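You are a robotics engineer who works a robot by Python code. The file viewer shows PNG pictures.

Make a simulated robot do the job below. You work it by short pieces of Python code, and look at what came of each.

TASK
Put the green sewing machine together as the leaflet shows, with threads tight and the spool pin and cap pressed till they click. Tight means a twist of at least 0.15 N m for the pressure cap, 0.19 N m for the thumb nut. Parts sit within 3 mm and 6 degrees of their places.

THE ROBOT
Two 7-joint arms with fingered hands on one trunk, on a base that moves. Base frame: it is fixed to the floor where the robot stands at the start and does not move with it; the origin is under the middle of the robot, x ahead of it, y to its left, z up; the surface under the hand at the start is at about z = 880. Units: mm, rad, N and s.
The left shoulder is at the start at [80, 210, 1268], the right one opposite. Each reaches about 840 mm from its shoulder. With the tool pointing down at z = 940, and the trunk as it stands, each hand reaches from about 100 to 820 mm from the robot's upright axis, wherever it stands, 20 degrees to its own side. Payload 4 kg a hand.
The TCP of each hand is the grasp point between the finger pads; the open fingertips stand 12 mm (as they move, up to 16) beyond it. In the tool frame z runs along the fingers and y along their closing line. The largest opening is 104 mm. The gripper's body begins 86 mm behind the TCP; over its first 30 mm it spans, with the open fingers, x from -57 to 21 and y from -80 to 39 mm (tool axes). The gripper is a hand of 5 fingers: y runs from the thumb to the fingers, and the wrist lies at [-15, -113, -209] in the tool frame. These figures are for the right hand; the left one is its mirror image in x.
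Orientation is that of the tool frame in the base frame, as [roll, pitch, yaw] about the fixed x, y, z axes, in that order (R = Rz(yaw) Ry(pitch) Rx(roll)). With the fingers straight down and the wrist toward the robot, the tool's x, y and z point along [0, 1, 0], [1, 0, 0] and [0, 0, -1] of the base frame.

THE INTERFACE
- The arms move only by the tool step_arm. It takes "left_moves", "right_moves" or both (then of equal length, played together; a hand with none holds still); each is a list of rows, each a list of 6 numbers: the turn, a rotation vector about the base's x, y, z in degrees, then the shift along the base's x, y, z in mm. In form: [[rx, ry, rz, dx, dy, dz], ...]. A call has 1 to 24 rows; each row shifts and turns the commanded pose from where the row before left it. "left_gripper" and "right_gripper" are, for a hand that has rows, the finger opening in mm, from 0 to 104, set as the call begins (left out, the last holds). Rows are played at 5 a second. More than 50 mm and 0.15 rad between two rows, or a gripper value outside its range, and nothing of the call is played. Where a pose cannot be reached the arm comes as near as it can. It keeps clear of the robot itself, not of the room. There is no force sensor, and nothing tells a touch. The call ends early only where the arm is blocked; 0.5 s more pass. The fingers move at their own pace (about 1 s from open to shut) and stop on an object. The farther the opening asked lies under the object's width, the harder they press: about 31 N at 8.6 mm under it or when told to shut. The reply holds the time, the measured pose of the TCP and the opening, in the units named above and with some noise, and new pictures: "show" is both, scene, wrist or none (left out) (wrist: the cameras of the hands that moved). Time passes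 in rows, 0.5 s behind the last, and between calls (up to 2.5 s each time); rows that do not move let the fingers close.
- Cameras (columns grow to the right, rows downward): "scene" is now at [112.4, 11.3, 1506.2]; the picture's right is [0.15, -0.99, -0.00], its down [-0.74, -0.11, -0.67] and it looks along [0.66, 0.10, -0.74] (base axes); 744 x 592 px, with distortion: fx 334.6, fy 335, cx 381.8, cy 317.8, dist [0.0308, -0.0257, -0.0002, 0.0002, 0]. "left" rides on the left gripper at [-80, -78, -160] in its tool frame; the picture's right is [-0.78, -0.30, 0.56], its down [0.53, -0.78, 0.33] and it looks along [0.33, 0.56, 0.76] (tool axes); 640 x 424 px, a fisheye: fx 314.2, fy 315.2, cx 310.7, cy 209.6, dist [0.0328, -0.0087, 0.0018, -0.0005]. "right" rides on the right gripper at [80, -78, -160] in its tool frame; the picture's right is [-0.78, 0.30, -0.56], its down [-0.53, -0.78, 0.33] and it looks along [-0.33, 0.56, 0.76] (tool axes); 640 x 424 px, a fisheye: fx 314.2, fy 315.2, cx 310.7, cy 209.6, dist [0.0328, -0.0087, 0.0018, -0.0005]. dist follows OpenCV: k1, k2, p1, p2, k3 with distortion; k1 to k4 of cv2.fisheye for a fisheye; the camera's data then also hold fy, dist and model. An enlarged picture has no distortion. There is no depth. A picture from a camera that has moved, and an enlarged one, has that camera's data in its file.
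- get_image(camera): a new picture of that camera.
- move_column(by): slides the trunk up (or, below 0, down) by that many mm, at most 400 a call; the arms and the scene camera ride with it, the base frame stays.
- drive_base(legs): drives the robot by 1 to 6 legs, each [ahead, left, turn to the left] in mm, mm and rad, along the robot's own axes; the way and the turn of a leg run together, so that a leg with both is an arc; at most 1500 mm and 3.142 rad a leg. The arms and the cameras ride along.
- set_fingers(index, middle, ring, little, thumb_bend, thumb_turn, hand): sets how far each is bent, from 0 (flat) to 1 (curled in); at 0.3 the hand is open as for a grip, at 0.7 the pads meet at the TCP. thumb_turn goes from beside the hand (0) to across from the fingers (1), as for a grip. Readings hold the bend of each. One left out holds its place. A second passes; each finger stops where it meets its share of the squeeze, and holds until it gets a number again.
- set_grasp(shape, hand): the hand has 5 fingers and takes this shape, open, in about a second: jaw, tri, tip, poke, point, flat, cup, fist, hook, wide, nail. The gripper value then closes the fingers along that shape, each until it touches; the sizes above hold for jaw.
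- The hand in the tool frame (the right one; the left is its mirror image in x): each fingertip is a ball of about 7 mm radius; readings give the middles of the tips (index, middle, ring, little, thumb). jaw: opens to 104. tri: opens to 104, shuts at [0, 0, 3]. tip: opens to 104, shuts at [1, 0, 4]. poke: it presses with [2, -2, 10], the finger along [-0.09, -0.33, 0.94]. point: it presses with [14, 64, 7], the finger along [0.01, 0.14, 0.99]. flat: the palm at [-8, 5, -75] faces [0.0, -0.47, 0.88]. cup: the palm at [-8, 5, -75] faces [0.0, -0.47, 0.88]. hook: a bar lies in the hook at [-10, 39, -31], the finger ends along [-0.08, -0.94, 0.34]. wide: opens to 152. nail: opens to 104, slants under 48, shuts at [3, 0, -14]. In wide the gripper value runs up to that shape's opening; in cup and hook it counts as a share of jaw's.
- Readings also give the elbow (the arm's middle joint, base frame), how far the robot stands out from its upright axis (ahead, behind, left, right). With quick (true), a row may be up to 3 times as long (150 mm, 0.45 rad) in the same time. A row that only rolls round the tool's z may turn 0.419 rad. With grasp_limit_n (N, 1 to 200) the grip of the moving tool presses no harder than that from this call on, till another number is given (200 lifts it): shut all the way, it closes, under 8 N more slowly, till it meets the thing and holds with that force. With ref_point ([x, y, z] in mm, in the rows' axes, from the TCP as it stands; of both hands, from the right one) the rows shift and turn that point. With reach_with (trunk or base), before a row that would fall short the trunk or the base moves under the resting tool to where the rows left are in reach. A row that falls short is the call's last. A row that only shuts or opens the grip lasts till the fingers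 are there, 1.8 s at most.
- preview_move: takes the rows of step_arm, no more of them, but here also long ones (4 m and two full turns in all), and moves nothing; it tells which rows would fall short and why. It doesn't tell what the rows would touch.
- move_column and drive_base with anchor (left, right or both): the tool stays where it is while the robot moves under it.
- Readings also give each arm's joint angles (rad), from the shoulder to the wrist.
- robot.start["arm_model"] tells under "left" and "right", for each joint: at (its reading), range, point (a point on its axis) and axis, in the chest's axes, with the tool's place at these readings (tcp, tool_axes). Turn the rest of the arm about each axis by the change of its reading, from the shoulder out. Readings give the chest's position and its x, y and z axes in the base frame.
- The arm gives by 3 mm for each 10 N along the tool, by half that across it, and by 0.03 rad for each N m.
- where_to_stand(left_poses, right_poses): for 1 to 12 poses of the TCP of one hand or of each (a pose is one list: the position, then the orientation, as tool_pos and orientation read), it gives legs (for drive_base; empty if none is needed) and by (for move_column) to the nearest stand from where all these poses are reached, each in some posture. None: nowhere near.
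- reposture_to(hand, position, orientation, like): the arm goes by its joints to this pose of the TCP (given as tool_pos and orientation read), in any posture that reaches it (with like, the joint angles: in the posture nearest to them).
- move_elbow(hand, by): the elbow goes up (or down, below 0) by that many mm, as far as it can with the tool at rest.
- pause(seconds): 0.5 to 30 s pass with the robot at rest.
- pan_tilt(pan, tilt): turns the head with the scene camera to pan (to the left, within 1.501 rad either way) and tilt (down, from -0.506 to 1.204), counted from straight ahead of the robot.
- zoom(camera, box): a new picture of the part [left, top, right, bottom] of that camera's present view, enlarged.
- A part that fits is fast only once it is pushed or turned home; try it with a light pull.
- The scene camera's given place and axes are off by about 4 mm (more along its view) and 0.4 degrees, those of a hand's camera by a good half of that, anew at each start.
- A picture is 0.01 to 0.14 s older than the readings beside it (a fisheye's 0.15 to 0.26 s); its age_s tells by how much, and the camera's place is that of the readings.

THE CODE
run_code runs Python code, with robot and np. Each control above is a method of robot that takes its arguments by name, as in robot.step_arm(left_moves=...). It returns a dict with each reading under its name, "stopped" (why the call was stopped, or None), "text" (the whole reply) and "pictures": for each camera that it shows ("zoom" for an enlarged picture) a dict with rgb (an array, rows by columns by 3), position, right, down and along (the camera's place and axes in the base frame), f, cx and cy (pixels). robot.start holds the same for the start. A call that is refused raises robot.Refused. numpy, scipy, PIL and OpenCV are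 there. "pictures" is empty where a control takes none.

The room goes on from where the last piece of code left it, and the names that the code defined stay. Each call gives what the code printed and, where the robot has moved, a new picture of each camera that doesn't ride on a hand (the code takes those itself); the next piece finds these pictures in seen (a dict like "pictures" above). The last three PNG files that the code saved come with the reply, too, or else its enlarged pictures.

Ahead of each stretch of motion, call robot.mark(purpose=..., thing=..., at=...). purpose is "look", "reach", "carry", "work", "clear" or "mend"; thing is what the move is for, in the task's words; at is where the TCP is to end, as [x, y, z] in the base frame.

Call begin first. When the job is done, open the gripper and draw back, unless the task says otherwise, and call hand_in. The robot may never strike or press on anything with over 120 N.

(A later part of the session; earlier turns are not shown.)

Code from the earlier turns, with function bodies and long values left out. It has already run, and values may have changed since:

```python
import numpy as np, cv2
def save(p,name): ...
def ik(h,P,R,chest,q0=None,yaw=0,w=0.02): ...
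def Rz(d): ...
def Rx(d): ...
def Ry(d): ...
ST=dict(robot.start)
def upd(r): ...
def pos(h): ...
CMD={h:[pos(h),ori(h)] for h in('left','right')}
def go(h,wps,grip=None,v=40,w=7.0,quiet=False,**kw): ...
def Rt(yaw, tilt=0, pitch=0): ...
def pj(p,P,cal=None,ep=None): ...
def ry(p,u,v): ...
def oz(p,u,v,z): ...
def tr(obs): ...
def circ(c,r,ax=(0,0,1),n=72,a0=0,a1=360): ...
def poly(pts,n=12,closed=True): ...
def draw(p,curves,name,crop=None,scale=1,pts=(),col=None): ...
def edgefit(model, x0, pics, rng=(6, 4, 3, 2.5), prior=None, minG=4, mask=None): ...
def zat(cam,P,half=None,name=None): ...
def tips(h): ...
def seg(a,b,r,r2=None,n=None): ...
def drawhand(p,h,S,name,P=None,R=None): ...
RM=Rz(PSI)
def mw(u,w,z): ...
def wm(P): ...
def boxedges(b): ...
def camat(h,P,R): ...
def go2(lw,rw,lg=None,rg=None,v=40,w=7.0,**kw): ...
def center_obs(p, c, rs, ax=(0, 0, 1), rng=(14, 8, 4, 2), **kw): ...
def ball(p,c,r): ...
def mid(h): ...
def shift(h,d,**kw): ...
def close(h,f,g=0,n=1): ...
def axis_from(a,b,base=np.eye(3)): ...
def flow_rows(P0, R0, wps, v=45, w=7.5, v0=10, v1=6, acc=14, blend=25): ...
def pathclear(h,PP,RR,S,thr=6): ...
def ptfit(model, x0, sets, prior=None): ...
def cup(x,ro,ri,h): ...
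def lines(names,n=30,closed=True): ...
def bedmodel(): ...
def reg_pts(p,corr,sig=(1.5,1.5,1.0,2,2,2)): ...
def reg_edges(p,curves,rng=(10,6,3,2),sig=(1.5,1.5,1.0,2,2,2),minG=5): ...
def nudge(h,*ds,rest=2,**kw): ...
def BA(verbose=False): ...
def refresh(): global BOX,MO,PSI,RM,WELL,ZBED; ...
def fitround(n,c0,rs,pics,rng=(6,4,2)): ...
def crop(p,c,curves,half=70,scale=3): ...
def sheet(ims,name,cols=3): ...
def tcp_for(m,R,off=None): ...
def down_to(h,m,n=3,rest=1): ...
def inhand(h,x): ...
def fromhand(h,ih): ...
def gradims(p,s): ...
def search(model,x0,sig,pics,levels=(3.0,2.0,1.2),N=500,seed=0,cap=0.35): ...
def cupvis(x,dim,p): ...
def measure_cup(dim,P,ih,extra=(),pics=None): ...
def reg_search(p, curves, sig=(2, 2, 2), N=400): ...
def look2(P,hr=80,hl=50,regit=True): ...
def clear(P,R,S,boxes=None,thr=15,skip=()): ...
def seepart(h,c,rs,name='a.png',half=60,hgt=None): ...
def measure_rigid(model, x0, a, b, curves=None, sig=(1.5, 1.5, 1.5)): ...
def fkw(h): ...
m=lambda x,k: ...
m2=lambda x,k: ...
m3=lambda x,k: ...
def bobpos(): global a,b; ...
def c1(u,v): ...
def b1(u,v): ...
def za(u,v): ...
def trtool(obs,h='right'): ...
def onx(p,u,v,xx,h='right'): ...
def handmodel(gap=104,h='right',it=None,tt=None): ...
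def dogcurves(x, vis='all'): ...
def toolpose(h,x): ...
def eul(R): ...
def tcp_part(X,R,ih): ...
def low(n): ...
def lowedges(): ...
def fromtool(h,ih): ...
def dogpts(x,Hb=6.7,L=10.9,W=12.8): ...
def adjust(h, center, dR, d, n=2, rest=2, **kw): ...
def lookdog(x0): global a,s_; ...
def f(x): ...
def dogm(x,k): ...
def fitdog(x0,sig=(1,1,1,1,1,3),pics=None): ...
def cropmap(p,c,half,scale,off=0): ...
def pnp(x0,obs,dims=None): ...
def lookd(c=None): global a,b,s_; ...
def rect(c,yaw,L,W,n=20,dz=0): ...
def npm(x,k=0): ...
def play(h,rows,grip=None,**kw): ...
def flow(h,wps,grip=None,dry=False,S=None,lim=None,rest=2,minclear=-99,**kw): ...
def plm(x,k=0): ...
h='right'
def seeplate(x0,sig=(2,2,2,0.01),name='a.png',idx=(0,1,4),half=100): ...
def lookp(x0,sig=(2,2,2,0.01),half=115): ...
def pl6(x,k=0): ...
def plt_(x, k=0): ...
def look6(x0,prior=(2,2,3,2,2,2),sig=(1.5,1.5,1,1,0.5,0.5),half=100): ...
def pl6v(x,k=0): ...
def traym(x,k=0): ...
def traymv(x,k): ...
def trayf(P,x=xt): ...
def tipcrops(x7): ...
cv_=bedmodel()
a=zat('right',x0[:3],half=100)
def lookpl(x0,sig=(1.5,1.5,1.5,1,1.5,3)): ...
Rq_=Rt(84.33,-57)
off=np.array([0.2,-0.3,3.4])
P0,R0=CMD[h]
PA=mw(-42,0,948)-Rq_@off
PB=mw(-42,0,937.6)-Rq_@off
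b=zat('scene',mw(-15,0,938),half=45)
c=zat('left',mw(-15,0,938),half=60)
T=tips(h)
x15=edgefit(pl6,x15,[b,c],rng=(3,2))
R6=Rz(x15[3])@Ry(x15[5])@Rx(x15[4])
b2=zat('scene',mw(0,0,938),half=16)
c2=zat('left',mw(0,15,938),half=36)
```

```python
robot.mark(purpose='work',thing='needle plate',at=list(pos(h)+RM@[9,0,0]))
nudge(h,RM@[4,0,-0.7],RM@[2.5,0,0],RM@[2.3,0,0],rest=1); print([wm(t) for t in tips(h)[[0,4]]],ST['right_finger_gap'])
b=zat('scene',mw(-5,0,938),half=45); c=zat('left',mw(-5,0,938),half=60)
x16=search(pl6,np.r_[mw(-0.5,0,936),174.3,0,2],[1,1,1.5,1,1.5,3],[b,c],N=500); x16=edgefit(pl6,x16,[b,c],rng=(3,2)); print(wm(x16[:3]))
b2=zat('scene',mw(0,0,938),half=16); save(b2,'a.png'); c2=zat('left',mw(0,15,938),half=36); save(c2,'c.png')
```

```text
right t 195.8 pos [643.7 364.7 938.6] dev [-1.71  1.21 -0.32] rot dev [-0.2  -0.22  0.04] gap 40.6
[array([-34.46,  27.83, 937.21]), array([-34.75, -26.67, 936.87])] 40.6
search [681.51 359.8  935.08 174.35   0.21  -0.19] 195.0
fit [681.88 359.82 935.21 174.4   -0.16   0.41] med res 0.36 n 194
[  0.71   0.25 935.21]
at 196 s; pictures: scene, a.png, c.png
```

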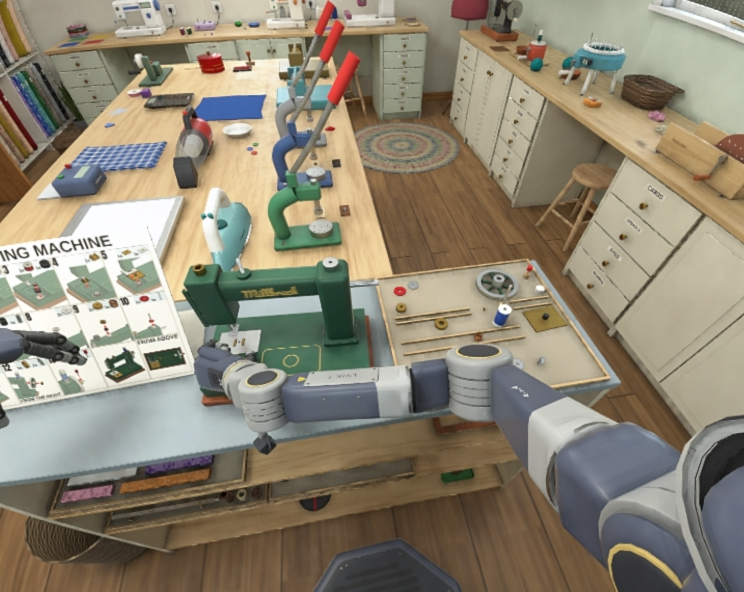

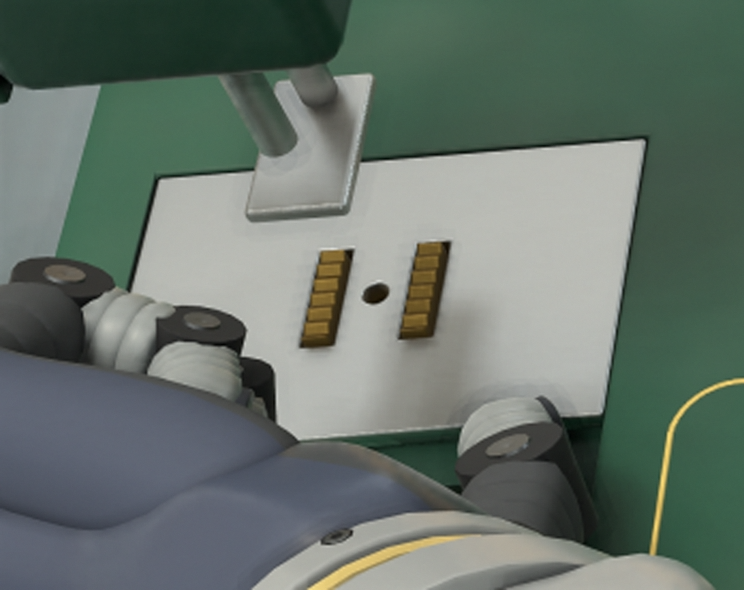

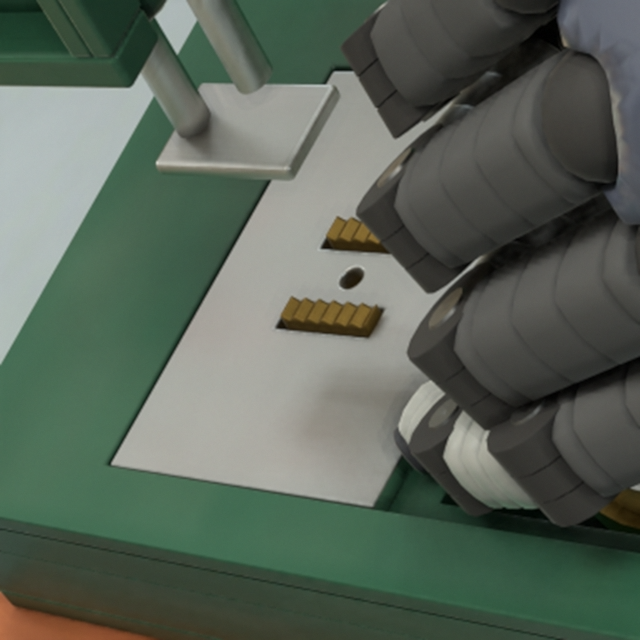

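```python
kn=trayf([645.6,-328.4,904]); b=zat('scene',kn,half=40)
def slm(x,k=0):  # cx,cy,yaw,L,W,ztop,knob r,knob h
    return rect([x[0],x[1],x[5]],x[2],x[3],x[4],n=25)+[circ([x[0],x[1],x[5]+x[7]],x[6]-0.6,n=40)]
xs=search(slm,[kn[0],kn[1],3.3,63,81.5,893.6,6,10.5],[2,2,1.5,1,0.3,0.01,0.5,1],[b],N=400); xs=edgefit(slm,xs,[b],rng=(3,2),prior=[9,9,9,9,9,0.01,9,9])
draw(b,slm(xs)+[circ([xs[0],xs[1],xs[5]],xs[6],n=40)],'b.png')
CH=np.array(ST['chest position']); q0=np.array(ST['right_joint angles']); S=handmodel(12,h); S2=handmodel(34,h)
for yaw,tl,pt in((84,-28,0),(60,-25,-8),(45,-20,-12),(30,-15,-15),(10,0,-22)):
    out=[]
    for R,Pm in((Rt(yaw+9,tl,pt),[xs[0],xs[1],899.5]),(Rt(yaw,tl,pt),mw(-60.7,0,941.5))):
        P=tcp_for(Pm,R); q,e=ik(h,P,R,CH,q0); out+=[round(e,1),np.round(q,2),clear(P,R,S2,thr=12,skip=('slknob','recB','recL','recR','recF','bedL','bedR','bedF'))]
    print(yaw,tl,pt,*out)
```

```text
search [ 642.6  -329.45    3.44   63.62   81.87  893.61    6.69   10.31] 129.1
fit [ 642.61 -329.43    3.32   63.02   82.17  893.61    6.86   10.45] med res 0.18 n 146
84 -28 0 0.0 [ 0.94  1.06 -0.47  0.44  1.18 -1.66 -2.53] {} 0.0 [-0.15  0.98 -1.19  1.22  0.61 -0.93 -0.33] {}
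60 -25 -8 0.0 [ 1.06  0.93 -0.56  0.69  1.31 -1.51 -2.15] {} 0.0 [-0.21  0.9  -1.16  1.27  0.24 -1.    0.19] {'head': (9.7, [-44, 19, -50])}
45 -20 -12 0.0 [ 1.07  0.84 -0.48  0.81  1.25 -1.44 -1.89] {} 0.0 [-0.3   0.83 -1.02  1.26  0.03 -1.09  0.44] {'head': (8.0, [-44, 19, -50])}
30 -15 -15 0.0 [ 1.05  0.73 -0.36  0.95  1.13 -1.36 -1.64] {} 0.0 [-0.43  0.78 -0.88  1.22 -0.18 -1.19  0.69] {'head': (10.5, [-44, 18, -56])}
10 0 -22 0.0 [ 1.1   0.65 -0.37  1.    1.19 -1.22 -1.28] {} 0.0 [-0.52  0.7  -0.77  1.21 -0.44 -1.25  1.15] {}
at 196 s; pictures: b.png
```

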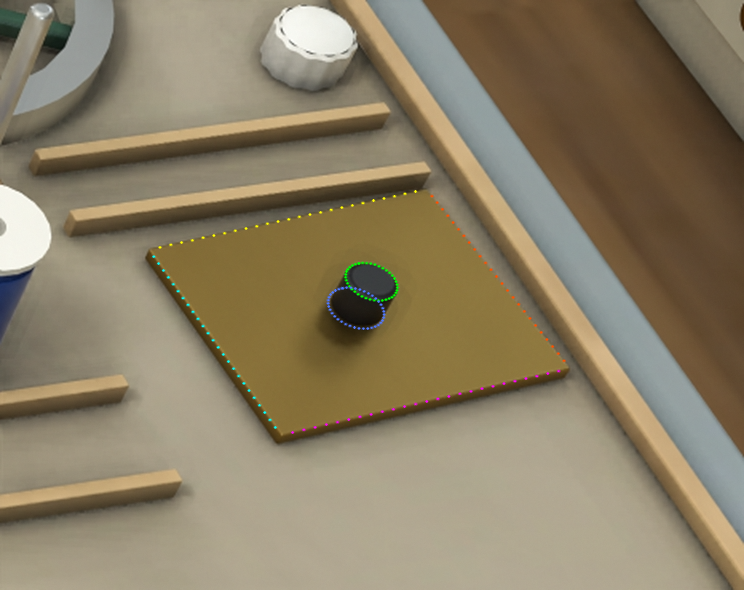

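```python
for yaw,tl in((84,-35),(70,-35),(60,-35),(60,-42),(45,-40),(45,-48),(30,-45)):
    out=[]
    for R,Pm in((Rt(yaw+9,tl),[xs[0],xs[1],899.5]),(Rt(yaw,tl),mw(-60.7,0,941.5))):
        P=tcp_for(Pm,R); q,e=ik(h,P,R,CH,q0); out+=[round(e,1),np.round(q,2),clear(P,R,S2,thr=15,skip=('slknob','recB','recL','recR','recF','bedL','bedR','bedF'))]
    print(yaw,tl,*out)
b=zat('scene',kn,half=10); save(b,'b.png')
```

```text
84 -35 0.0 [ 0.98  0.98 -0.42  0.55  1.19 -1.65 -2.6 ] {'rimR': (13.4, [0, -29, -8])} 0.0 [-0.14  0.95 -1.26  1.28  0.44 -0.9  -0.24] {}
70 -35 0.0 [ 1.1   0.84 -0.55  0.85  1.25 -1.48 -2.31] {} 0.0 [-0.26  0.95 -1.21  1.23  0.22 -1.06  0.07] {}
60 -35 0.0 [ 1.15  0.75 -0.6   1.01  1.2  -1.36 -2.12] {} 0.0 [-0.37  0.95 -1.14  1.16  0.1  -1.18  0.22] {}
60 -42 0.0 [ 1.19  0.66 -0.57  1.08  1.21 -1.31 -2.23] {} 0.0 [-0.42  0.92 -1.13  1.15 -0.05 -1.21  0.23] {}
45 -40 0.0 [ 1.14  0.54 -0.5   1.26  0.98 -1.18 -1.93] {} 0.0 [-0.62  0.93 -0.91  0.96 -0.19 -1.35  0.37] {}
45 -48 0.0 [ 1.35  0.51 -0.78  1.32  1.12 -0.99 -2.03] {} 0.0 [-0.68  0.94 -0.96  0.89 -0.27 -1.38  0.39] {}
30 -45 0.0 [ 1.03  0.37 -0.39  1.43  0.7  -0.96 -1.72] {'d6': (13.7, [1, 24, 4])} 0.0 [-0.85  1.06 -0.78  0.58 -0.31 -1.46  0.55] {}
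at 196 s; pictures: b.png
```

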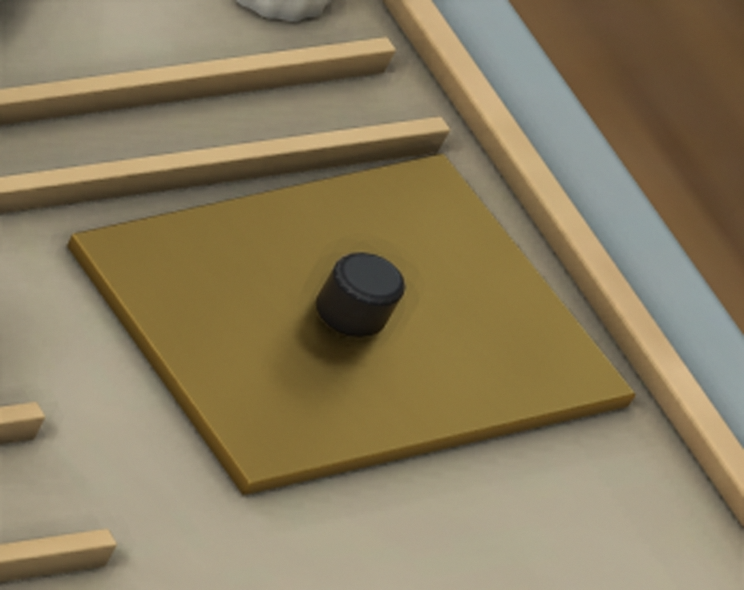

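```python
robot.mark(purpose='reach',thing='slide plate',at=[642.6,-329.4,902])
Rs_=Rt(79,-35); P0,R0=CMD[h]
P1=tcp_for([642.3,-329.4,916],Rs_)
flow(h,[(P0+RM@[-10,0,12],R0),(mw(-90,-30,985),Rt(84,-54)),([585,60,1000],Rt(82,-46)),([605,-240,995],Rt(80,-37)),(P1+[-4,6,22],Rs_),(P1,Rs_)],grip=34,v=48,v0=8,v1=7,acc=16,blend=40,minclear=-2)
print(ST['right_fingertips'],mid(h))
a=zat('right',[642.6,-329.4,897],half=100); T=tips(h)
def slm2(x,k=0):  # plate cx,cy,z,yaw ; knob dx,dy,h
    return rect(x[:3],x[3],63.0,81.7,n=25)+[circ([x[0]+x[4],x[1]+x[5],x[2]+x[6]],6.0,n=40),circ([x[0]+x[4],x[1]+x[5],x[2]],7.0,n=24,a0=90,a1=230)]
xs2=search(slm2,[642.6,-329.4,893.6,3.3,0,0,11],[2,2,0.5,1,1,1,1],[a],N=400); xs2=edgefit(slm2,xs2,[a],rng=(3,2),prior=[9,9,3,9,9,9,9])
draw(a,slm2(xs2)+[ball(a,T[i],7) for i in (0,4)],'a.png')
```

```text
rows 20 near {'bedR': (3.4, [0, -34, -20], 0), 'bedL': (2.7, [3, 31, -13], 0), 'recB': (-2.5, [1, 24, 4], 0), 'recL': (3.0, [2, 29, -7], 0), 'recR': (4.3, [0, -26, -3], 0)} | every row is in reach
Traceback (most recent call last):
  File "code164", line 4, in <module>
    flow(h,[(P0+RM@[-10,0,12],R0),(mw(-90,-30,985),Rt(84,-54)),([585,60,1000],Rt(82,-46)),([605,-240,995],Rt(80,-37)),(P1+[-4,6,22],Rs_),(P1,Rs_)],grip=34,v=48,v0=8,v1=7,acc=16,blend=40,minclear=-2)
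    ~~~~^^^^^^^^^^^^^^^^^^^^^^^^^^^^^^^^^^^^^^^^^^^^^^^^^^^^^^^^^^^^^^^^^^^^^^^^^^^^^^^^^^^^^^^^^^^^^^^^^^^^^^^^^^^^^^^^^^^^^^^^^^^^^^^^^^^^^^^^^^^^^^^^^^^^^^^^^^^^^^^^^^^^^^^^^^^^^^^^^^^^^^^^^^^^^^
  File "code109", line 19, in flow
    if not t.startswith('every row') or any(v[0]<minclear for v in c.values()): raise RuntimeError('not played')
                                                                                ^^^^^^^^^^^^^^^^^^^^^^^^^^^^^^^^
RuntimeError: not played
at 196 s; pictures: scene
```

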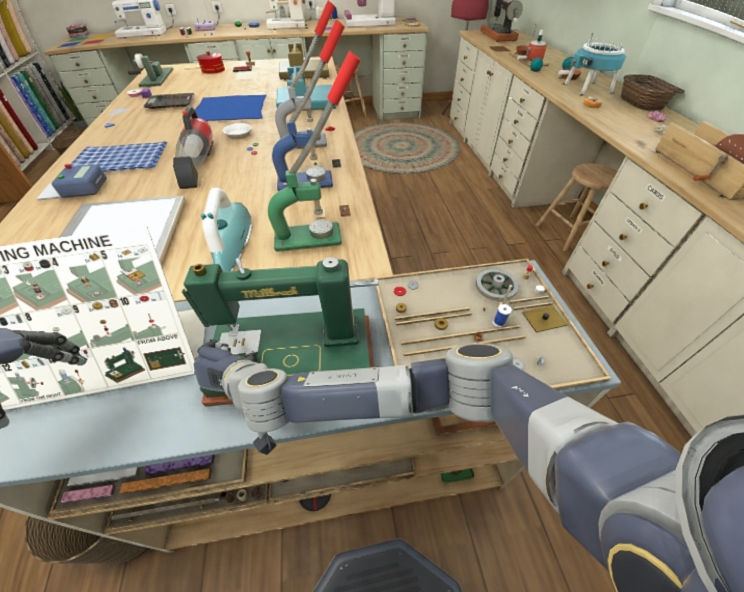

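```python
flow(h,[(P0+RM@[-10,0,12],R0),(mw(-90,-30,985),Rt(84,-54)),([585,60,1000],Rt(82,-46)),([605,-240,995],Rt(80,-37)),(P1+[-4,6,22],Rs_),(P1,Rs_)],v=48,v0=8,v1=7,acc=16,blend=40,minclear=-3)
print(ST['right_fingertips'],mid(h))
a=zat('right',[642.6,-329.4,897],half=100); T=tips(h)
def slm2(x,k=0):  # plate cx,cy,z,yaw ; knob dx,dy,h
    return rect(x[:3],x[3],63.0,81.7,n=25)+[circ([x[0]+x[4],x[1]+x[5],x[2]+x[6]],6.0,n=40),circ([x[0]+x[4],x[1]+x[5],x[2]],7.0,n=24,a0=90,a1=230)]
xs2=search(slm2,[642.6,-329.4,893.6,3.3,0,0,11],[2,2,0.5,1,1,1,1],[a],N=400); xs2=edgefit(slm2,xs2,[a],rng=(3,2),prior=[9,9,3,9,9,9,9])
draw(a,slm2(xs2)+[ball(a,T[i],7) for i in (0,4)],'a.png')
```

```text
rows 20 near {'bedR': (2.5, [0, -36, -20], 0), 'bedL': (1.0, [3, 34, -13], 0), 'recB': (-2.5, [1, 27, 4], 0), 'recL': (1.4, [1, 29, -1], 0), 'recR': (2.4, [0, -29, -3], 0)} | every row is in reach
right t 202.1 pos [ 642.2 -327.2  918.8] dev [ 1.53  1.37 -0.24] rot dev [ 0.11 -0.09  0.22] gap 39.0
elbow [282.4, -228.5, 1049.0] [1.061, 0.82, -0.443, 0.908, 1.175, -1.545, -2.278]
[[-0.7, 26.5, 3.5], [-8.6, -4.1, -47.5], [-25.3, -6.8, -54.6], [-36.1, -8.7, -60.9], [-0.1, -28.0, 3.5]] [ 644.36 -328.37  916.16]
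search [ 641.99 -327.54  892.41    4.13    0.82   -0.09   10.02] 146.3
fit [ 641.98 -327.74  892.69    3.44    0.89    0.02    9.89] med res 0.26 n 161
at 202 s; pictures: scene, a.png
```

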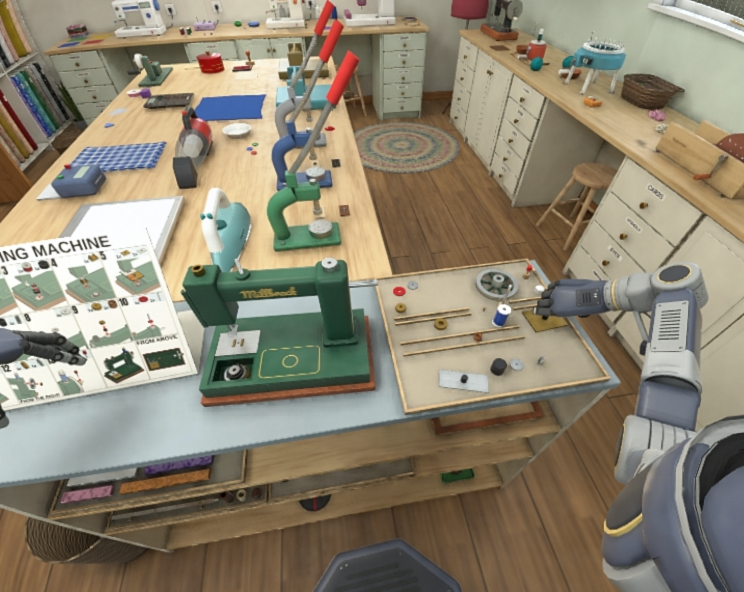

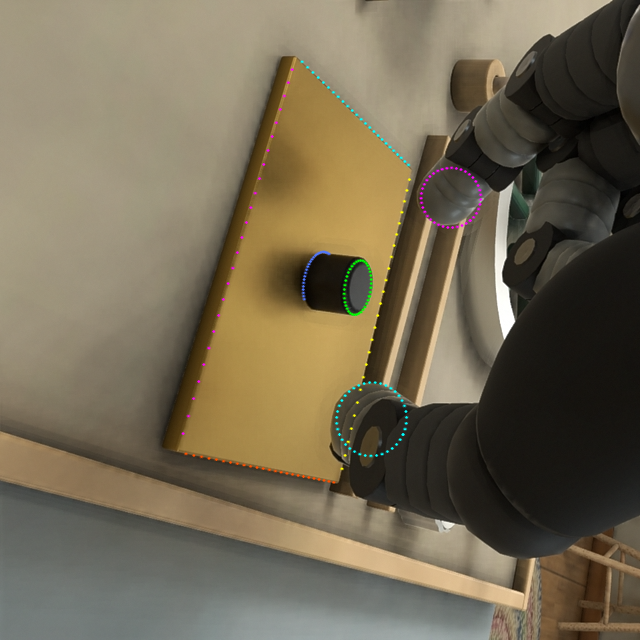

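```python
nudge(h,(-1.5,0.5,-9),(-0.5,0.2,-6),(0,0,-2.3),rest=2)
print(ST['right_fingertips'],mid(h))
a=zat('right',[642,-328,899],half=55); b=zat('scene',[642.6,-329.4,899],half=12); T=tips(h)
def knobm(x,k=0): return [circ([x[0],x[1],x[2]+10.5],5.9,n=40),circ([x[0],x[1],x[2]],7.0,n=24,a0=90,a1=230)]
a2=zat('right',[642,-328,899],half=100)
xs3=search(slm2,[642,-327.7,892.7,3.4,0,0,10.5],[1.5,1.5,0.7,0.5,0.01,0.01,0.01],[a2],N=300); xs3=edgefit(slm2,xs3,[a2],rng=(3,2),prior=[9,9,3,9,0.01,0.01,1])
draw(a,knobm(xs3)+[ball(a,T[i],7) for i in (0,4)],'a.png',pts=[T[0],T[4],mid(h)]); draw(b,knobm([642.6,-329.4,893.6])+[ball(b,T[i],7) for i in (0,4)],'b.png',pts=[T[0],T[4],mid(h)])
print((mid(h)-xs3[:3])@Rz(79))
```

```text
right t 203.2 pos [ 638.7 -326.5  902.8] dev [0.03 1.37 1.06] rot dev [ 0.15 -0.33  0.06] gap 39.0
[[-0.7, 26.5, 3.5], [-8.6, -4.1, -47.5], [-25.3, -6.8, -54.6], [-36.1, -8.7, -60.9], [-1.0, -28.6, 2.8]] [ 640.97 -328.    900.72]
search [ 641.73 -328.5   892.98    3.58   -0.      0.01   10.5 ] 126.2
fit [ 641.79 -328.4   893.07    3.24   -0.      0.01   10.46] med res 0.25 n 143
[0.23 0.88 7.64]
at 203 s; pictures: scene, a.png, b.png
```

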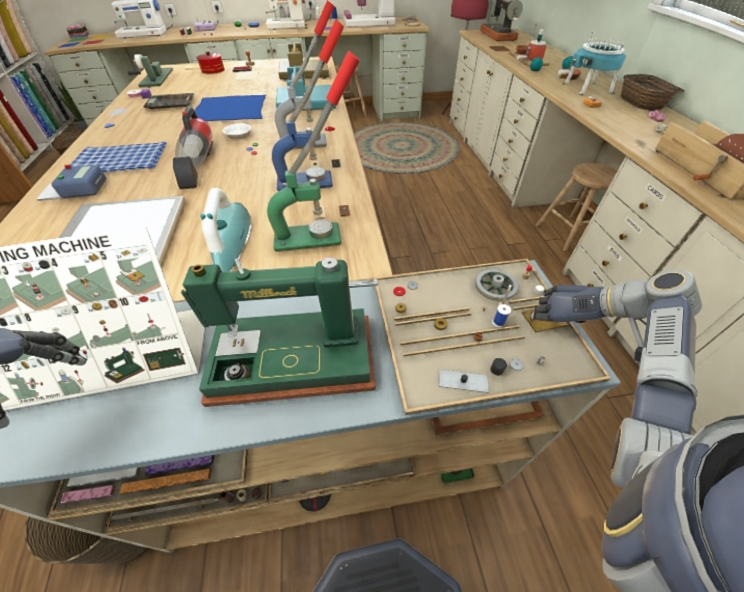

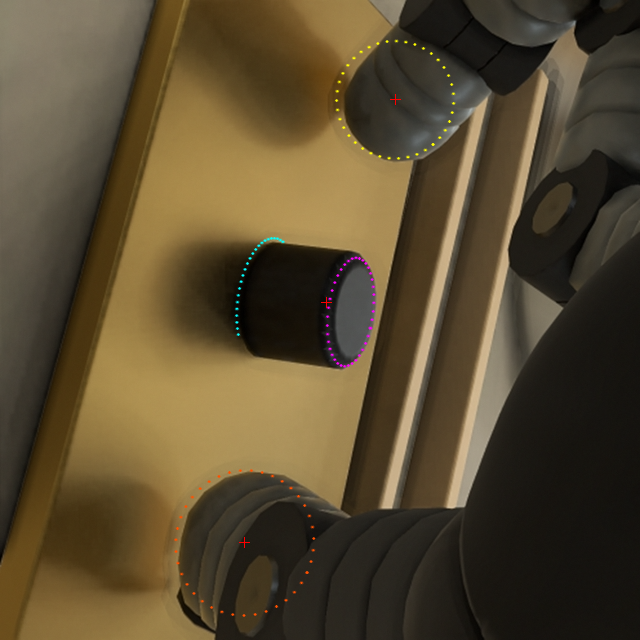

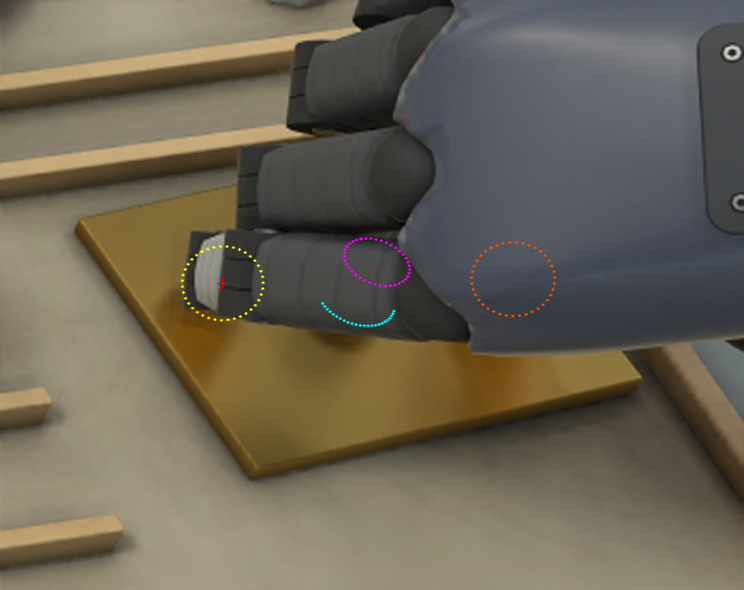

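```python
nudge(h,(1.2,-0.4,-1.2),rest=0)
robot.mark(purpose='carry',thing='slide plate',at=list(mw(-62,0,944)))
close(h,14,n=1)
nudge(h,(0,0,5),(-3,2,10),rest=2)
def sl6(x,k=0):
    R=Rz(x[3])@Ry(x[5])@Rx(x[4]); return [c@R.T+x[:3] for c in rect([0,0,0],0,63.0,81.7,n=25)]
a=zat('right',pos(h)-[0,0,10],half=100); T=tips(h)
xs4=search(sl6,np.r_[mid(h)-[0,0,6],3.3,0,0],[1.5,1.5,1.5,1,2,2],[a],N=400); xs4=edgefit(sl6,xs4,[a],rng=(3,2),prior=[3,3,3,3,3,3])
R6=Rz(xs4[3])@Ry(xs4[5])@Rx(xs4[4]); print((T[[0,4]]-xs4[:3])@R6,ST['right_fingertips'])
draw(a,sl6(xs4)+[ball(a,T[i],7) for i in (0,4)],'a.png')
```

```text
right t 203.9 pos [ 640.7 -327.5  903.8] dev [0.83 0.77 3.26] rot dev [-0.03 -0.29  0.27] gap 42.3
right t 204.6 pos [ 640.9 -327.3  902.8] dev [1.03 0.97 2.26] rot dev [ 0.16 -0.33  0.17] gap 24.3
tips [1.7, 11.5, 0.8] [-1.1, -10.8, 0.0] mid [ 640.95 -326.95  902.3 ]
right t 205.9 pos [ 636.5 -325.6  915.9] dev [-0.37  0.67  0.36] rot dev [ 0.14 -0.15  0.14] gap 12.9
search [ 631.81 -324.52  906.29    0.39    2.87    2.51] 32.8
fit [ 632.22 -324.51  906.2     0.01    2.28    2.46] med res 0.19 n 39
[[ 3.42  4.8   7.09]
 [ 2.32 -5.62  9.34]] [[2.8, 5.4, 1.2], [-7.8, -2.7, -58.5], [-25.2, -5.1, -65.2], [-36.7, -6.0, -70.7], [0.9, -5.1, 0.2]]
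at 206 s; pictures: scene, a.png
```

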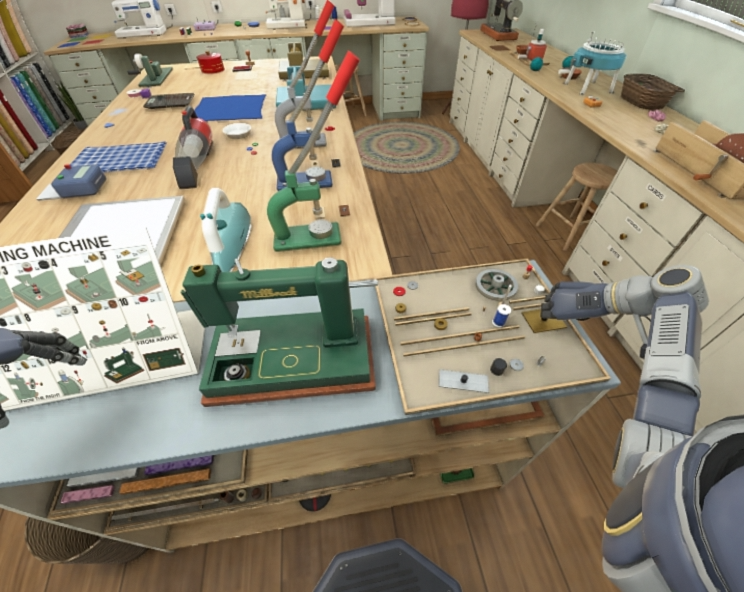

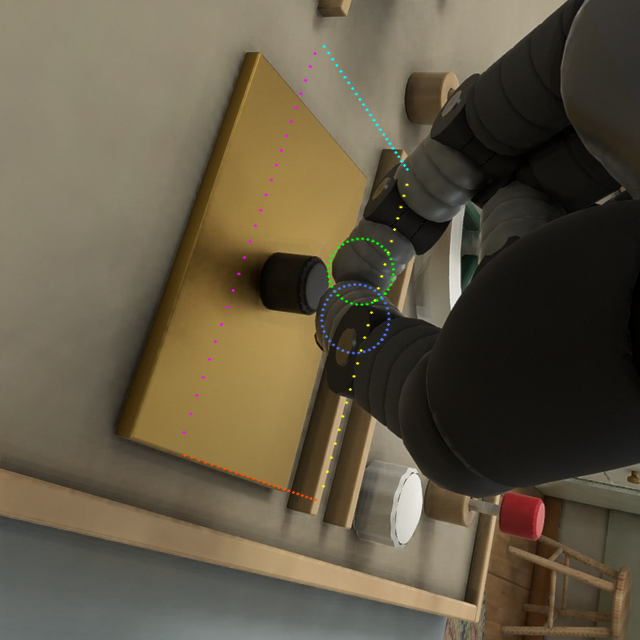

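```python
def nailmodel(gap=24,h='right'):
    S=[]
    for x,y,z in ((-45,14,-81),(-29,24,-78),(-11,27,-75),(10,25,-69)): S.append(seg([x,y,z],[x*0.78-3,-42,-110],13,18))
    S.append(seg([-15,-62,-128],[-15,-113,-209],38))
    for M_,P_,D_,t in (([-11,32,-73],[-11,32,-32],[-9,4,-33],[-9,-3,-47]),([-30,28,-79],[-28,27,-39],[-26,0,-40],[-25,-6.5,-55]),([-48,18,-81],[-44,19,-50],[-40,-3,-48],[-36,-9,-61])):
        S+= [seg(M_,P_,10),seg(P_,D_,10,9),seg(D_,t,9,8)]
    it=np.array([2.5,gap/2+6,-14.4]); dip=it+[1.5,17,-8]; pip=np.array([7,46+gap*0.35,-38])
    S+=[seg([10,27,-66],pip,10),seg(pip,dip,10,9),seg(dip,it,9,7)]
    tt=np.array([1.5,-gap/2-7,-15.]); ip=tt+[0,-25,-8]; tm=np.array([1,-42-gap*0.25,-55])
    S+=[seg([2,-32,-85.],tm,17,13),seg(tm,ip,11,10),seg(ip,tt,9.5,7)]
    S+=[seg([82,-82,-168],[83,-84,-171],22),seg([80,-87,-172],[10,-110,-185],11)]
    S=np.vstack(S)
    if h=='left': S[:,0]*=-1
    return S
NOFF=np.array([2.2,-0.7,-14.6])
SN=nailmodel(26); q0=np.array(ST['right_joint angles']); qm=np.array([-0.26,0.95,-1.21,1.23,0.22,-1.06,0.07])
for yaw,tl in((20,0),(30,0),(30,-10),(45,-5),(45,-15),(55,-12),(55,-20),(65,-20),(70,-25)):
    out=[]
    for R,Pm,qq in((Rt(yaw+9,tl),[642,-328.4,901],q0),(Rt(yaw,tl),mw(-60.7,0,943.5),qm)):
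        P=tcp_for(Pm,R,NOFF); q,e=ik(h,P,R,CH,qq); out+=[round(e,1),np.round(q,2),clear(P,R,SN,thr=12,skip=('slknob','recB','recL','recR','recF','bedL','bedR','bedF'))]
    print(yaw,tl,*out)
```

```text
20 0 0.0 [ 0.95  0.86 -0.4   0.81  0.9  -1.38 -1.2 ] {'d6': (7.0, [4, 36, -22])} 0.0 [-0.48  0.87 -0.7   1.05  0.09 -1.28  0.76] {'head': (-2.4, [-28, 18, -80]), 'foot': (6.3, [-28, 27, -39]), 'bars': (11.9, [-30, 28, -79])}
30 0 0.0 [ 0.93  0.95 -0.44  0.66  0.99 -1.43 -1.39] {'d6': (9.6, [4, 36, -22])} 0.0 [-0.39  0.89 -0.79  1.08  0.25 -1.2   0.59] {'head': (-4.9, [-45, 14, -81]), 'rail': (11.9, [-11, 27, -75]), 'foot': (2.6, [-28, 27, -39]), 'bars': (6.5, [-30, 28, -79])}
30 -10 0.0 [ 0.97  0.81 -0.43  0.9   0.9  -1.36 -1.41] {'d6': (9.9, [4, 36, -22])} 0.0 [-0.47  0.92 -0.81  1.02  0.12 -1.28  0.6 ] {'head': (-8.6, [-48, 18, -81]), 'rail': (8.3, [-11, 32, -73]), 'foot': (5.4, [-28, 27, -39]), 'bars': (10.3, [-28, 27, -39])}
45 -5 0.0 [ 0.92  1.01 -0.5   0.55  1.07 -1.48 -1.68] {'rimR': (7.9, [1, -45, -23])} 0.0 [-0.31  0.94 -0.93  1.07  0.43 -1.12  0.34] {'head': (-11.7, [-44, 8, -83]), 'rail': (7.6, [-11, 27, -75]), 'foot': (3.5, [-28, 27, -39]), 'bars': (4.4, [-44, 19, -50])}
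45 -15 0.0 [ 0.98  0.87 -0.47  0.81  1.01 -1.41 -1.71] {'rimR': (8.4, [1, -45, -23])} 0.0 [-0.37  0.96 -0.99  1.07  0.28 -1.18  0.39] {'head': (-7.4, [-48, 18, -81]), 'rail': (6.0, [-30, 28, -79]), 'foot': (7.9, [-28, 27, -39]), 'bars': (8.1, [-44, 19, -50])}
55 -12 0.0 [ 0.93  1.   -0.49  0.58  1.08 -1.5  -1.89] {'rimR': (5.7, [1, -45, -23])} 0.0 [-0.29  0.96 -1.01  1.08  0.46 -1.09  0.17] {'head': (-11.2, [-48, 18, -81]), 'rail': (3.4, [-30, 28, -79]), 'foot': (8.5, [-28, 27, -39]), 'bars': (5.1, [-44, 19, -50])}
55 -20 0.0 [ 1.    0.89 -0.51  0.77  1.09 -1.44 -1.93] {'rimR': (5.8, [1, -45, -23])} 0.0 [-0.32  0.96 -1.06  1.1   0.32 -1.12  0.23] {'head': (-3.1, [-47, 18, -74]), 'rail': (8.2, [-29, 27, -72]), 'bars': (10.8, [-44, 19, -50])}
65 -20 0.0 [ 0.94  0.98 -0.47  0.6   1.11 -1.52 -2.13] {'rimR': (4.2, [1, -45, -23])} 0.0 [-0.26  0.96 -1.07  1.12  0.45 -1.04  0.01] {'head': (-1.9, [-47, 18, -74]), 'rail': (8.6, [-47, 18, -74])}
70 -25 0.0 [ 0.95  0.96 -0.44  0.61  1.12 -1.54 -2.26] {'rimR': (3.6, [1, -45, -23])} 0.0 [-0.24  0.95 -1.11  1.15  0.42 -1.   -0.06] {'head': (4.0, [-46, 18, -68]), 'rail': (8.6, [-46, 18, -68])}
at 206 s; pictures: none, as the robot has not moved
```

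```python
SN=nailmodel(24)
for yaw,tl in((50,-28),(50,-32),(58,-27),(58,-31),(65,-27),(65,-30)):
    out=[]
    for R,Pm,qq in((Rt(yaw+9,tl),[642,-328.4,901.5],q0),(Rt(yaw,tl),mw(-60.7,0,944),qm)):
        P=tcp_for(Pm,R,NOFF); q,e=ik(h,P,R,CH,qq); out+=[round(e,1),np.round(q,2),clear(P,R,SN,thr=12,skip=('slknob','recB','recL','recR','recF','bedL','bedR','bedF'))]
    print(yaw,tl,*out)
```

```text
50 -28 0.0 [ 1.03  0.74 -0.44  0.98  1.01 -1.34 -1.92] {'rimR': (8.1, [1, -44, -23])} 0.0 [-0.4   0.98 -1.1   1.07  0.16 -1.21  0.37] {'head': (3.7, [-46, 18, -68])}
50 -32 0.0 [ 1.04  0.69 -0.42  1.03  1.01 -1.3  -1.96] {'rimR': (8.1, [1, -44, -23])} 0.0 [-0.42  0.98 -1.14  1.06  0.11 -1.23  0.39] {'head': (6.9, [-45, 18, -62])}
58 -27 0.0 [ 1.02  0.82 -0.47  0.85  1.09 -1.41 -2.05] {'rimR': (6.1, [1, -44, -23])} 0.0 [-0.33  0.96 -1.11  1.12  0.23 -1.12  0.21] {'head': (3.7, [-46, 18, -68]), 'rail': (11.8, [-46, 18, -68])}
58 -31 0.0 [ 1.03  0.77 -0.44  0.91  1.08 -1.39 -2.09] {'rimR': (6.0, [1, -44, -23])} 0.0 [-0.34  0.96 -1.15  1.12  0.18 -1.14  0.25] {'head': (7.2, [-45, 18, -62])}
65 -27 0.0 [ 1.    0.89 -0.47  0.74  1.13 -1.48 -2.18] {'rimR': (4.9, [1, -44, -23])} 0.0 [-0.27  0.96 -1.14  1.15  0.32 -1.05  0.08] {'head': (4.9, [-46, 18, -68]), 'rail': (10.4, [-46, 18, -68])}
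65 -30 0.0 [ 1.02  0.85 -0.46  0.78  1.14 -1.46 -2.21] {'rimR': (4.8, [1, -44, -23])} 0.0 [-0.28  0.95 -1.16  1.16  0.26 -1.06  0.11] {'head': (7.6, [-45, 18, -62]), 'rail': (11.6, [-45, 18, -62])}
at 206 s; pictures: none, as the robot has not moved
```

```python
robot.mark(purpose='mend',thing='slide plate',at=[637,-326,889])
upd(robot.set_grasp(shape='nail',hand=h))
Rs_=Rt(67,-28.5); P1=tcp_for([642,-328.4,901.5],Rs_,NOFF)
go(h,[([P1[0],P1[1],914],Rs_,3),(None,None),(None,None)],grip=26,w=4,grasp_limit_n=200); print(ST['right_fingertips'])
go(h,[(P1+[0,0,5],Rs_,8),(None,None),(None,None)]); print(ST['right_fingertips'],mid(h))
def looksl(x0,z=898):
    a2=zat('right',[x0[0],x0[1],z],half=110); a=zat('right',[x0[0],x0[1],z+2],half=55); T=tips(h)
    x=search(slm2,x0,[1.5,1.5,0.7,1,0.01,0.01,0.01],[a2],N=300); x=edgefit(slm2,x,[a2],rng=(3,2),prior=[9,9,3,9,0.01,0.01,1])
    draw(a,knobm(x)+[ball(a,T[i],7) for i in (0,4)],'a.png',pts=[T[0],T[4],mid(h)]); draw(a2,slm2(x),'b.png')
    print((T[[0,4]]-x[:3])@Rz(67)); return x
xs3=looksl([642,-328.2,893,3.4,0,0,10.5])
```

```text
right t 208.7 pos [ 651.  -331.3  912.8] dev [ 0.53 -0.07 -1.2 ] rot dev [-0.06 -0.07  0.38] gap 25.5
[[2.9, 18.8, -15.2], [-8.7, -3.8, -48.3], [-25.4, -7.5, -56.3], [-35.8, -8.0, -63.5], [2.3, -19.0, -15.2]]
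right t 209.9 pos [ 650.6 -331.6  895.3] dev [ 0.13 -0.37  0.58] rot dev [-0.06 -0.07  0.38] gap 25.9
[[2.2, 21.1, -13.9], [-8.6, -3.6, -47.6], [-25.4, -7.5, -56.3], [-35.5, -8.4, -61.2], [2.3, -19.9, -15.5]] [ 642.52 -327.57  907.13]
search [ 640.39 -324.06  893.3     0.96    0.      0.     10.51] 106.2
fit [ 640.04 -324.43  893.25   -0.      0.      0.     10.36] med res 0.46 n 127
[[ 18.57  -3.8   13.19]
 [-22.43  -3.21  14.57]]
at 210 s; pictures: scene, a.png, b.png
```

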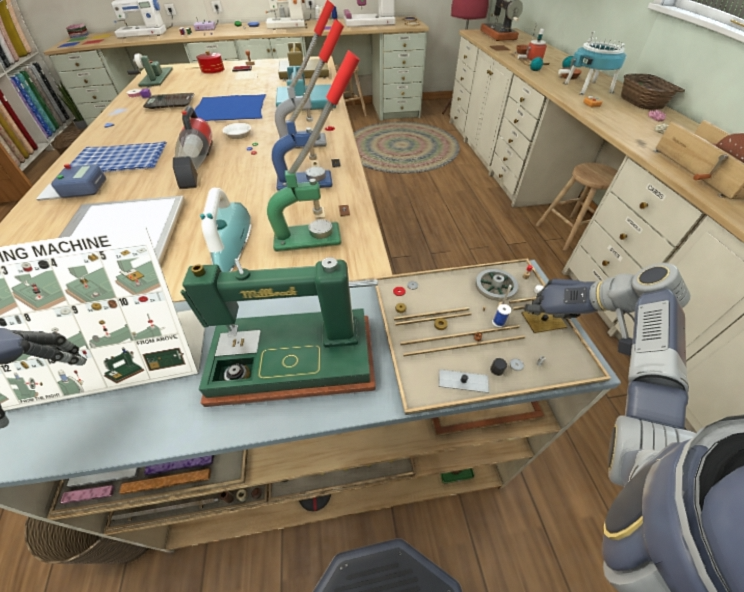

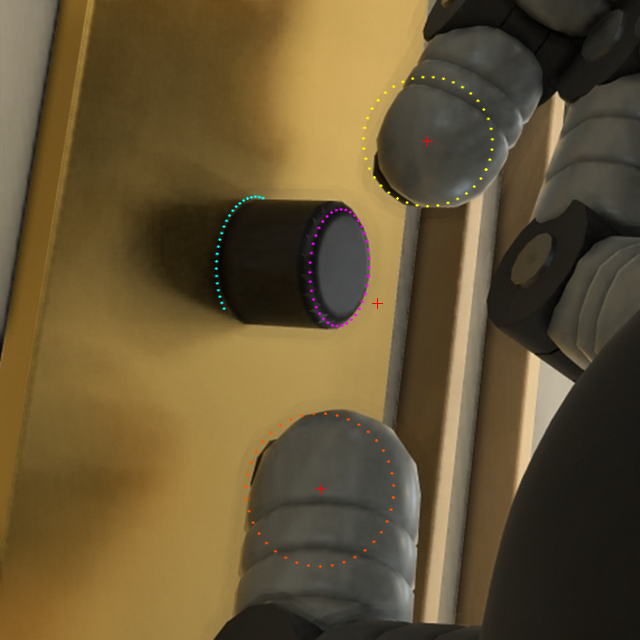

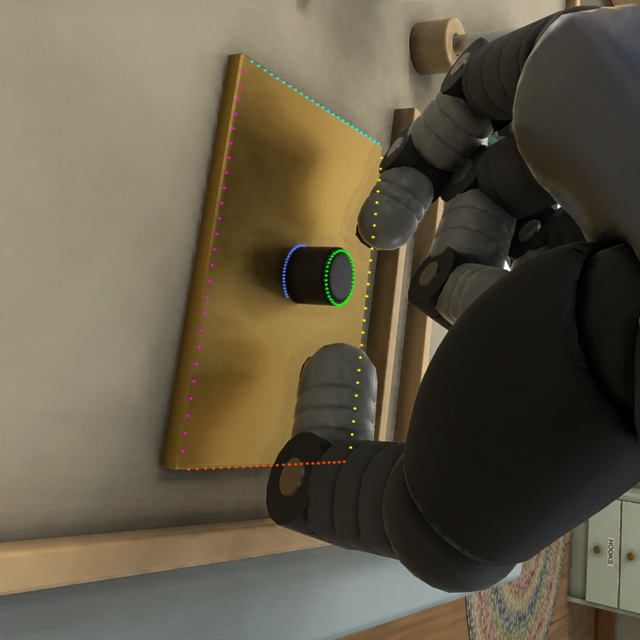

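```python
a2=zat('right',[640,-325,898],half=110); b=zat('scene',[640,-325,898],half=30); T=tips(h)
x=search(slm2,[639,-324,893,0,0,0,10.5],[3,3,1,2,0.01,0.01,0.01],[a2],N=700,seed=2); xs3=edgefit(slm2,x,[a2],rng=(3,2),prior=[9,9,3,9,0.01,0.01,1])
xb=search(slm2,[639,-324,893.6,0,0,0,10.5],[3,3,0.01,2,0.01,0.01,0.01],[b],N=500)
draw(a2,slm2(xs3),'a.png'); draw(b,slm2(xb)+[ball(b,T[i],7) for i in (0,4)],'b.png'); print((T[[0,4]]-xs3[:3])@Rz(67))
```

```text
search [ 638.58 -324.78  894.     -1.5     0.      0.01   10.52] 106.0
fit [ 638.78 -324.55  893.66   -0.65    0.      0.01   10.58] med res 0.37 n 128
search [ 638.96 -325.97  893.59   -0.18   -0.02   -0.03   10.5 ] 94.6
[[ 19.18  -4.91  12.79]
 [-21.82  -4.33  14.16]]
at 210 s; pictures: a.png, b.png
```

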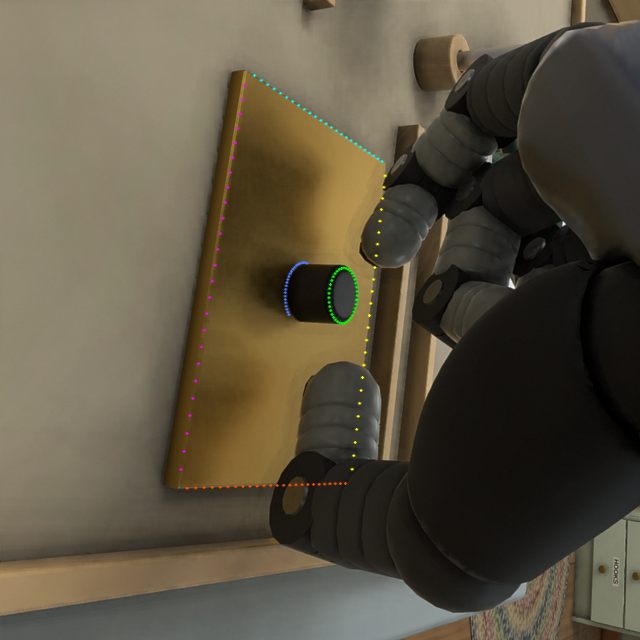

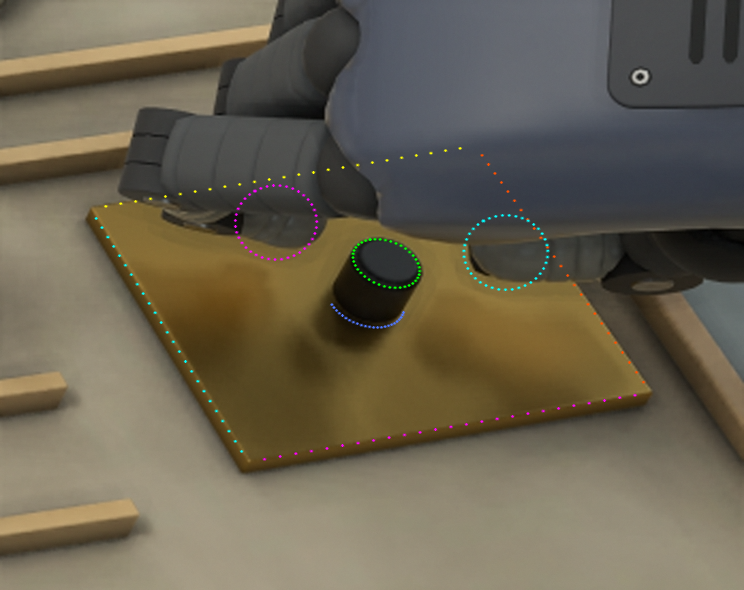

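```python
d=Rz(67)@np.array([1.3,5.1,0])
nudge(h,d+[0,0,-2],(0,0,-3.3),rest=2)
xs3=looksl(xs3); b=zat('scene',[640,-325,898],half=14); T=tips(h); draw(b,knobm([638.96,-325.97,893.6])+[ball(b,T[i],7) for i in (0,4)],'c.png')
```

```text
right t 210.9 pos [ 647.1 -327.4  889.6] dev [0.82 0.64 0.18] rot dev [-0.06 -0.07  0.38] gap 25.9
search [ 636.89 -325.59  892.32   -1.38    0.02    0.02   10.58] 102.2
fit [ 637.34 -325.52  891.85   -0.67    0.02    0.02   10.46] med res 0.46 n 131
[[ 23.14  -0.99   8.89]
 [-17.87  -0.41  10.27]]
at 211 s; pictures: scene, a.png, b.png, c.png
```

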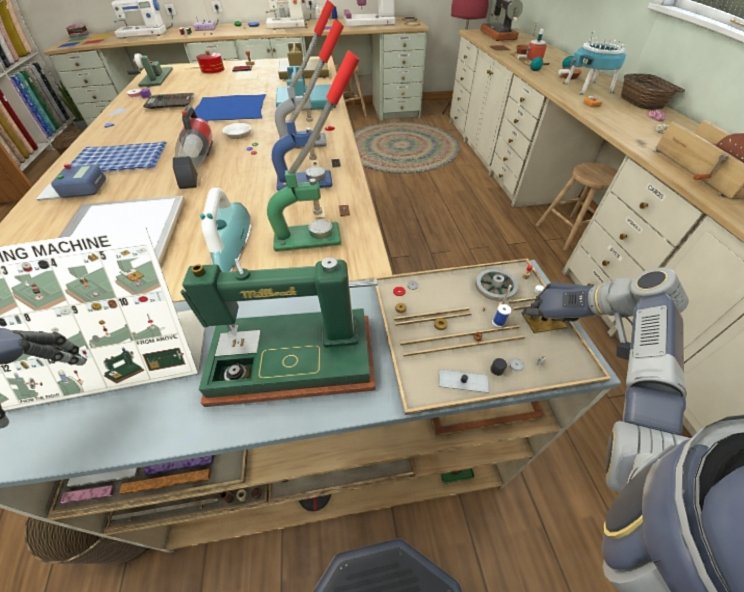

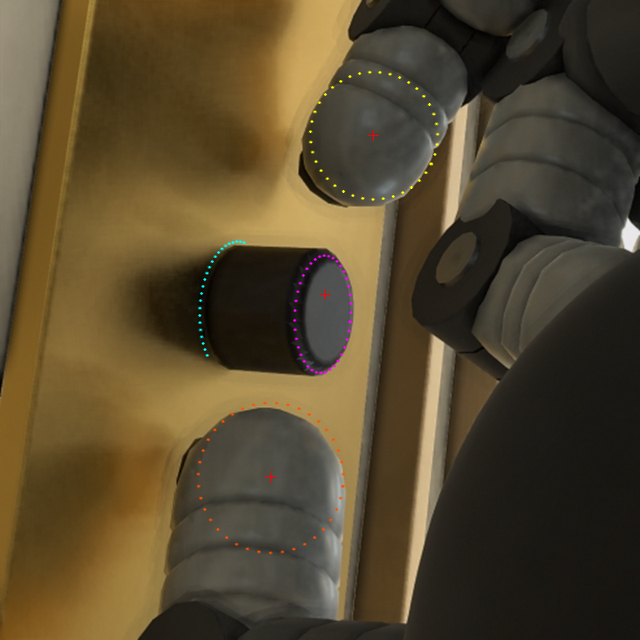

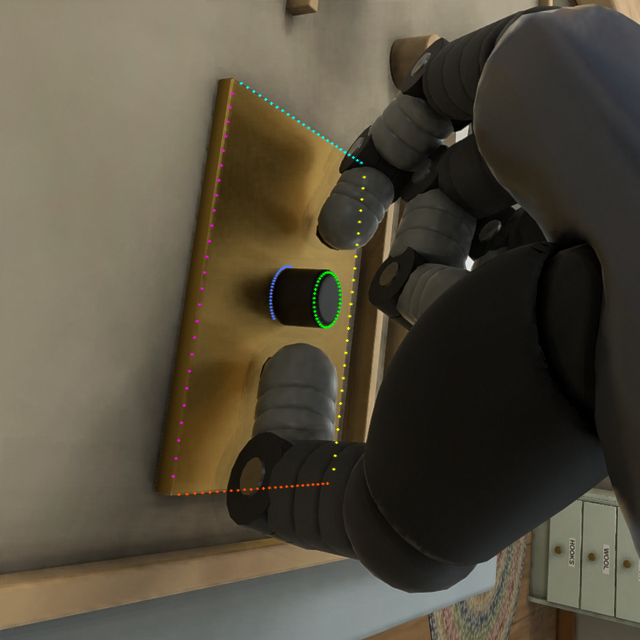

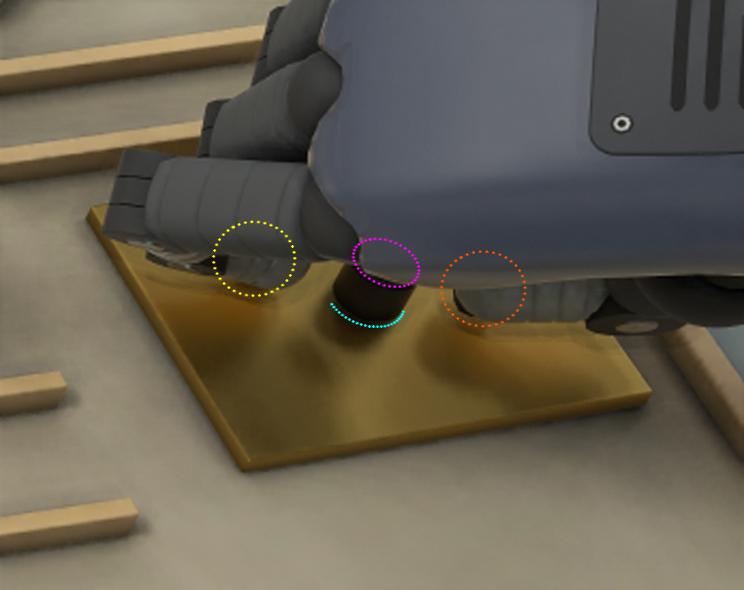

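```python
nudge(h,Rz(67)@np.array([-0.8,0.2,-2.0]),rest=0)
robot.mark(purpose='carry',thing='slide plate',at=list(mw(-54,0,932)))
close(h,12,n=1)
nudge(h,(0,0,6),(-2,1,9),rest=2)
a=zat('right',mid(h)-[0,0,8],half=110); b=zat('scene',mid(h)-[0,0,8],half=30); T=tips(h)
xs4=search(sl6,np.r_[mid(h)-[0,0,8],-0.5,0,0],[1.5,1.5,1.5,1.5,2,2],[a,b],N=500); xs4=edgefit(sl6,xs4,[a],rng=(3,2),prior=[2,2,2,3,3,3])
R6=Rz(xs4[3])@Ry(xs4[5])@Rx(xs4[4]); print((T[[0,4]]-xs4[:3])@R6,ST['right_fingertips'])
draw(a,sl6(xs4)+[ball(a,T[i],7) for i in (0,4)],'a.png'); draw(b,sl6(xs4),'b.png')
```

```text
right t 211.2 pos [ 644.8 -326.7  889.5] dev [-0.98  2.    2.08] rot dev [-0.06 -0.07  0.38] gap 25.9
right t 212.5 pos [ 644.7 -326.6  889.3] dev [-1.08  2.1   1.88] rot dev [-0.2  -0.01  0.35] gap 10.8
tips [3.4, 11.5, -13.6] [2.0, -13.2, -14.8] mid [ 635.93 -323.82  900.48]
right t 213.8 pos [ 645.1 -326.7  903.9] dev [1.32 1.   1.48] rot dev [-0.16 -0.03  0.44] gap 7.2
search [ 632.8  -326.54  906.28    1.38   -2.8     2.05] 90.7
fit [ 632.37 -326.42  906.62    1.52   -3.2     1.96] med res 0.27 n 83
[[ 7.28 12.17  7.6 ]
 [-1.05 -9.55  8.8 ]] [[4.4, 9.9, -13.1], [-8.2, -3.1, -58.7], [-25.0, -5.4, -64.6], [-37.3, -5.9, -69.5], [2.0, -13.2, -14.8]]
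at 214 s; pictures: scene, a.png, b.png
```

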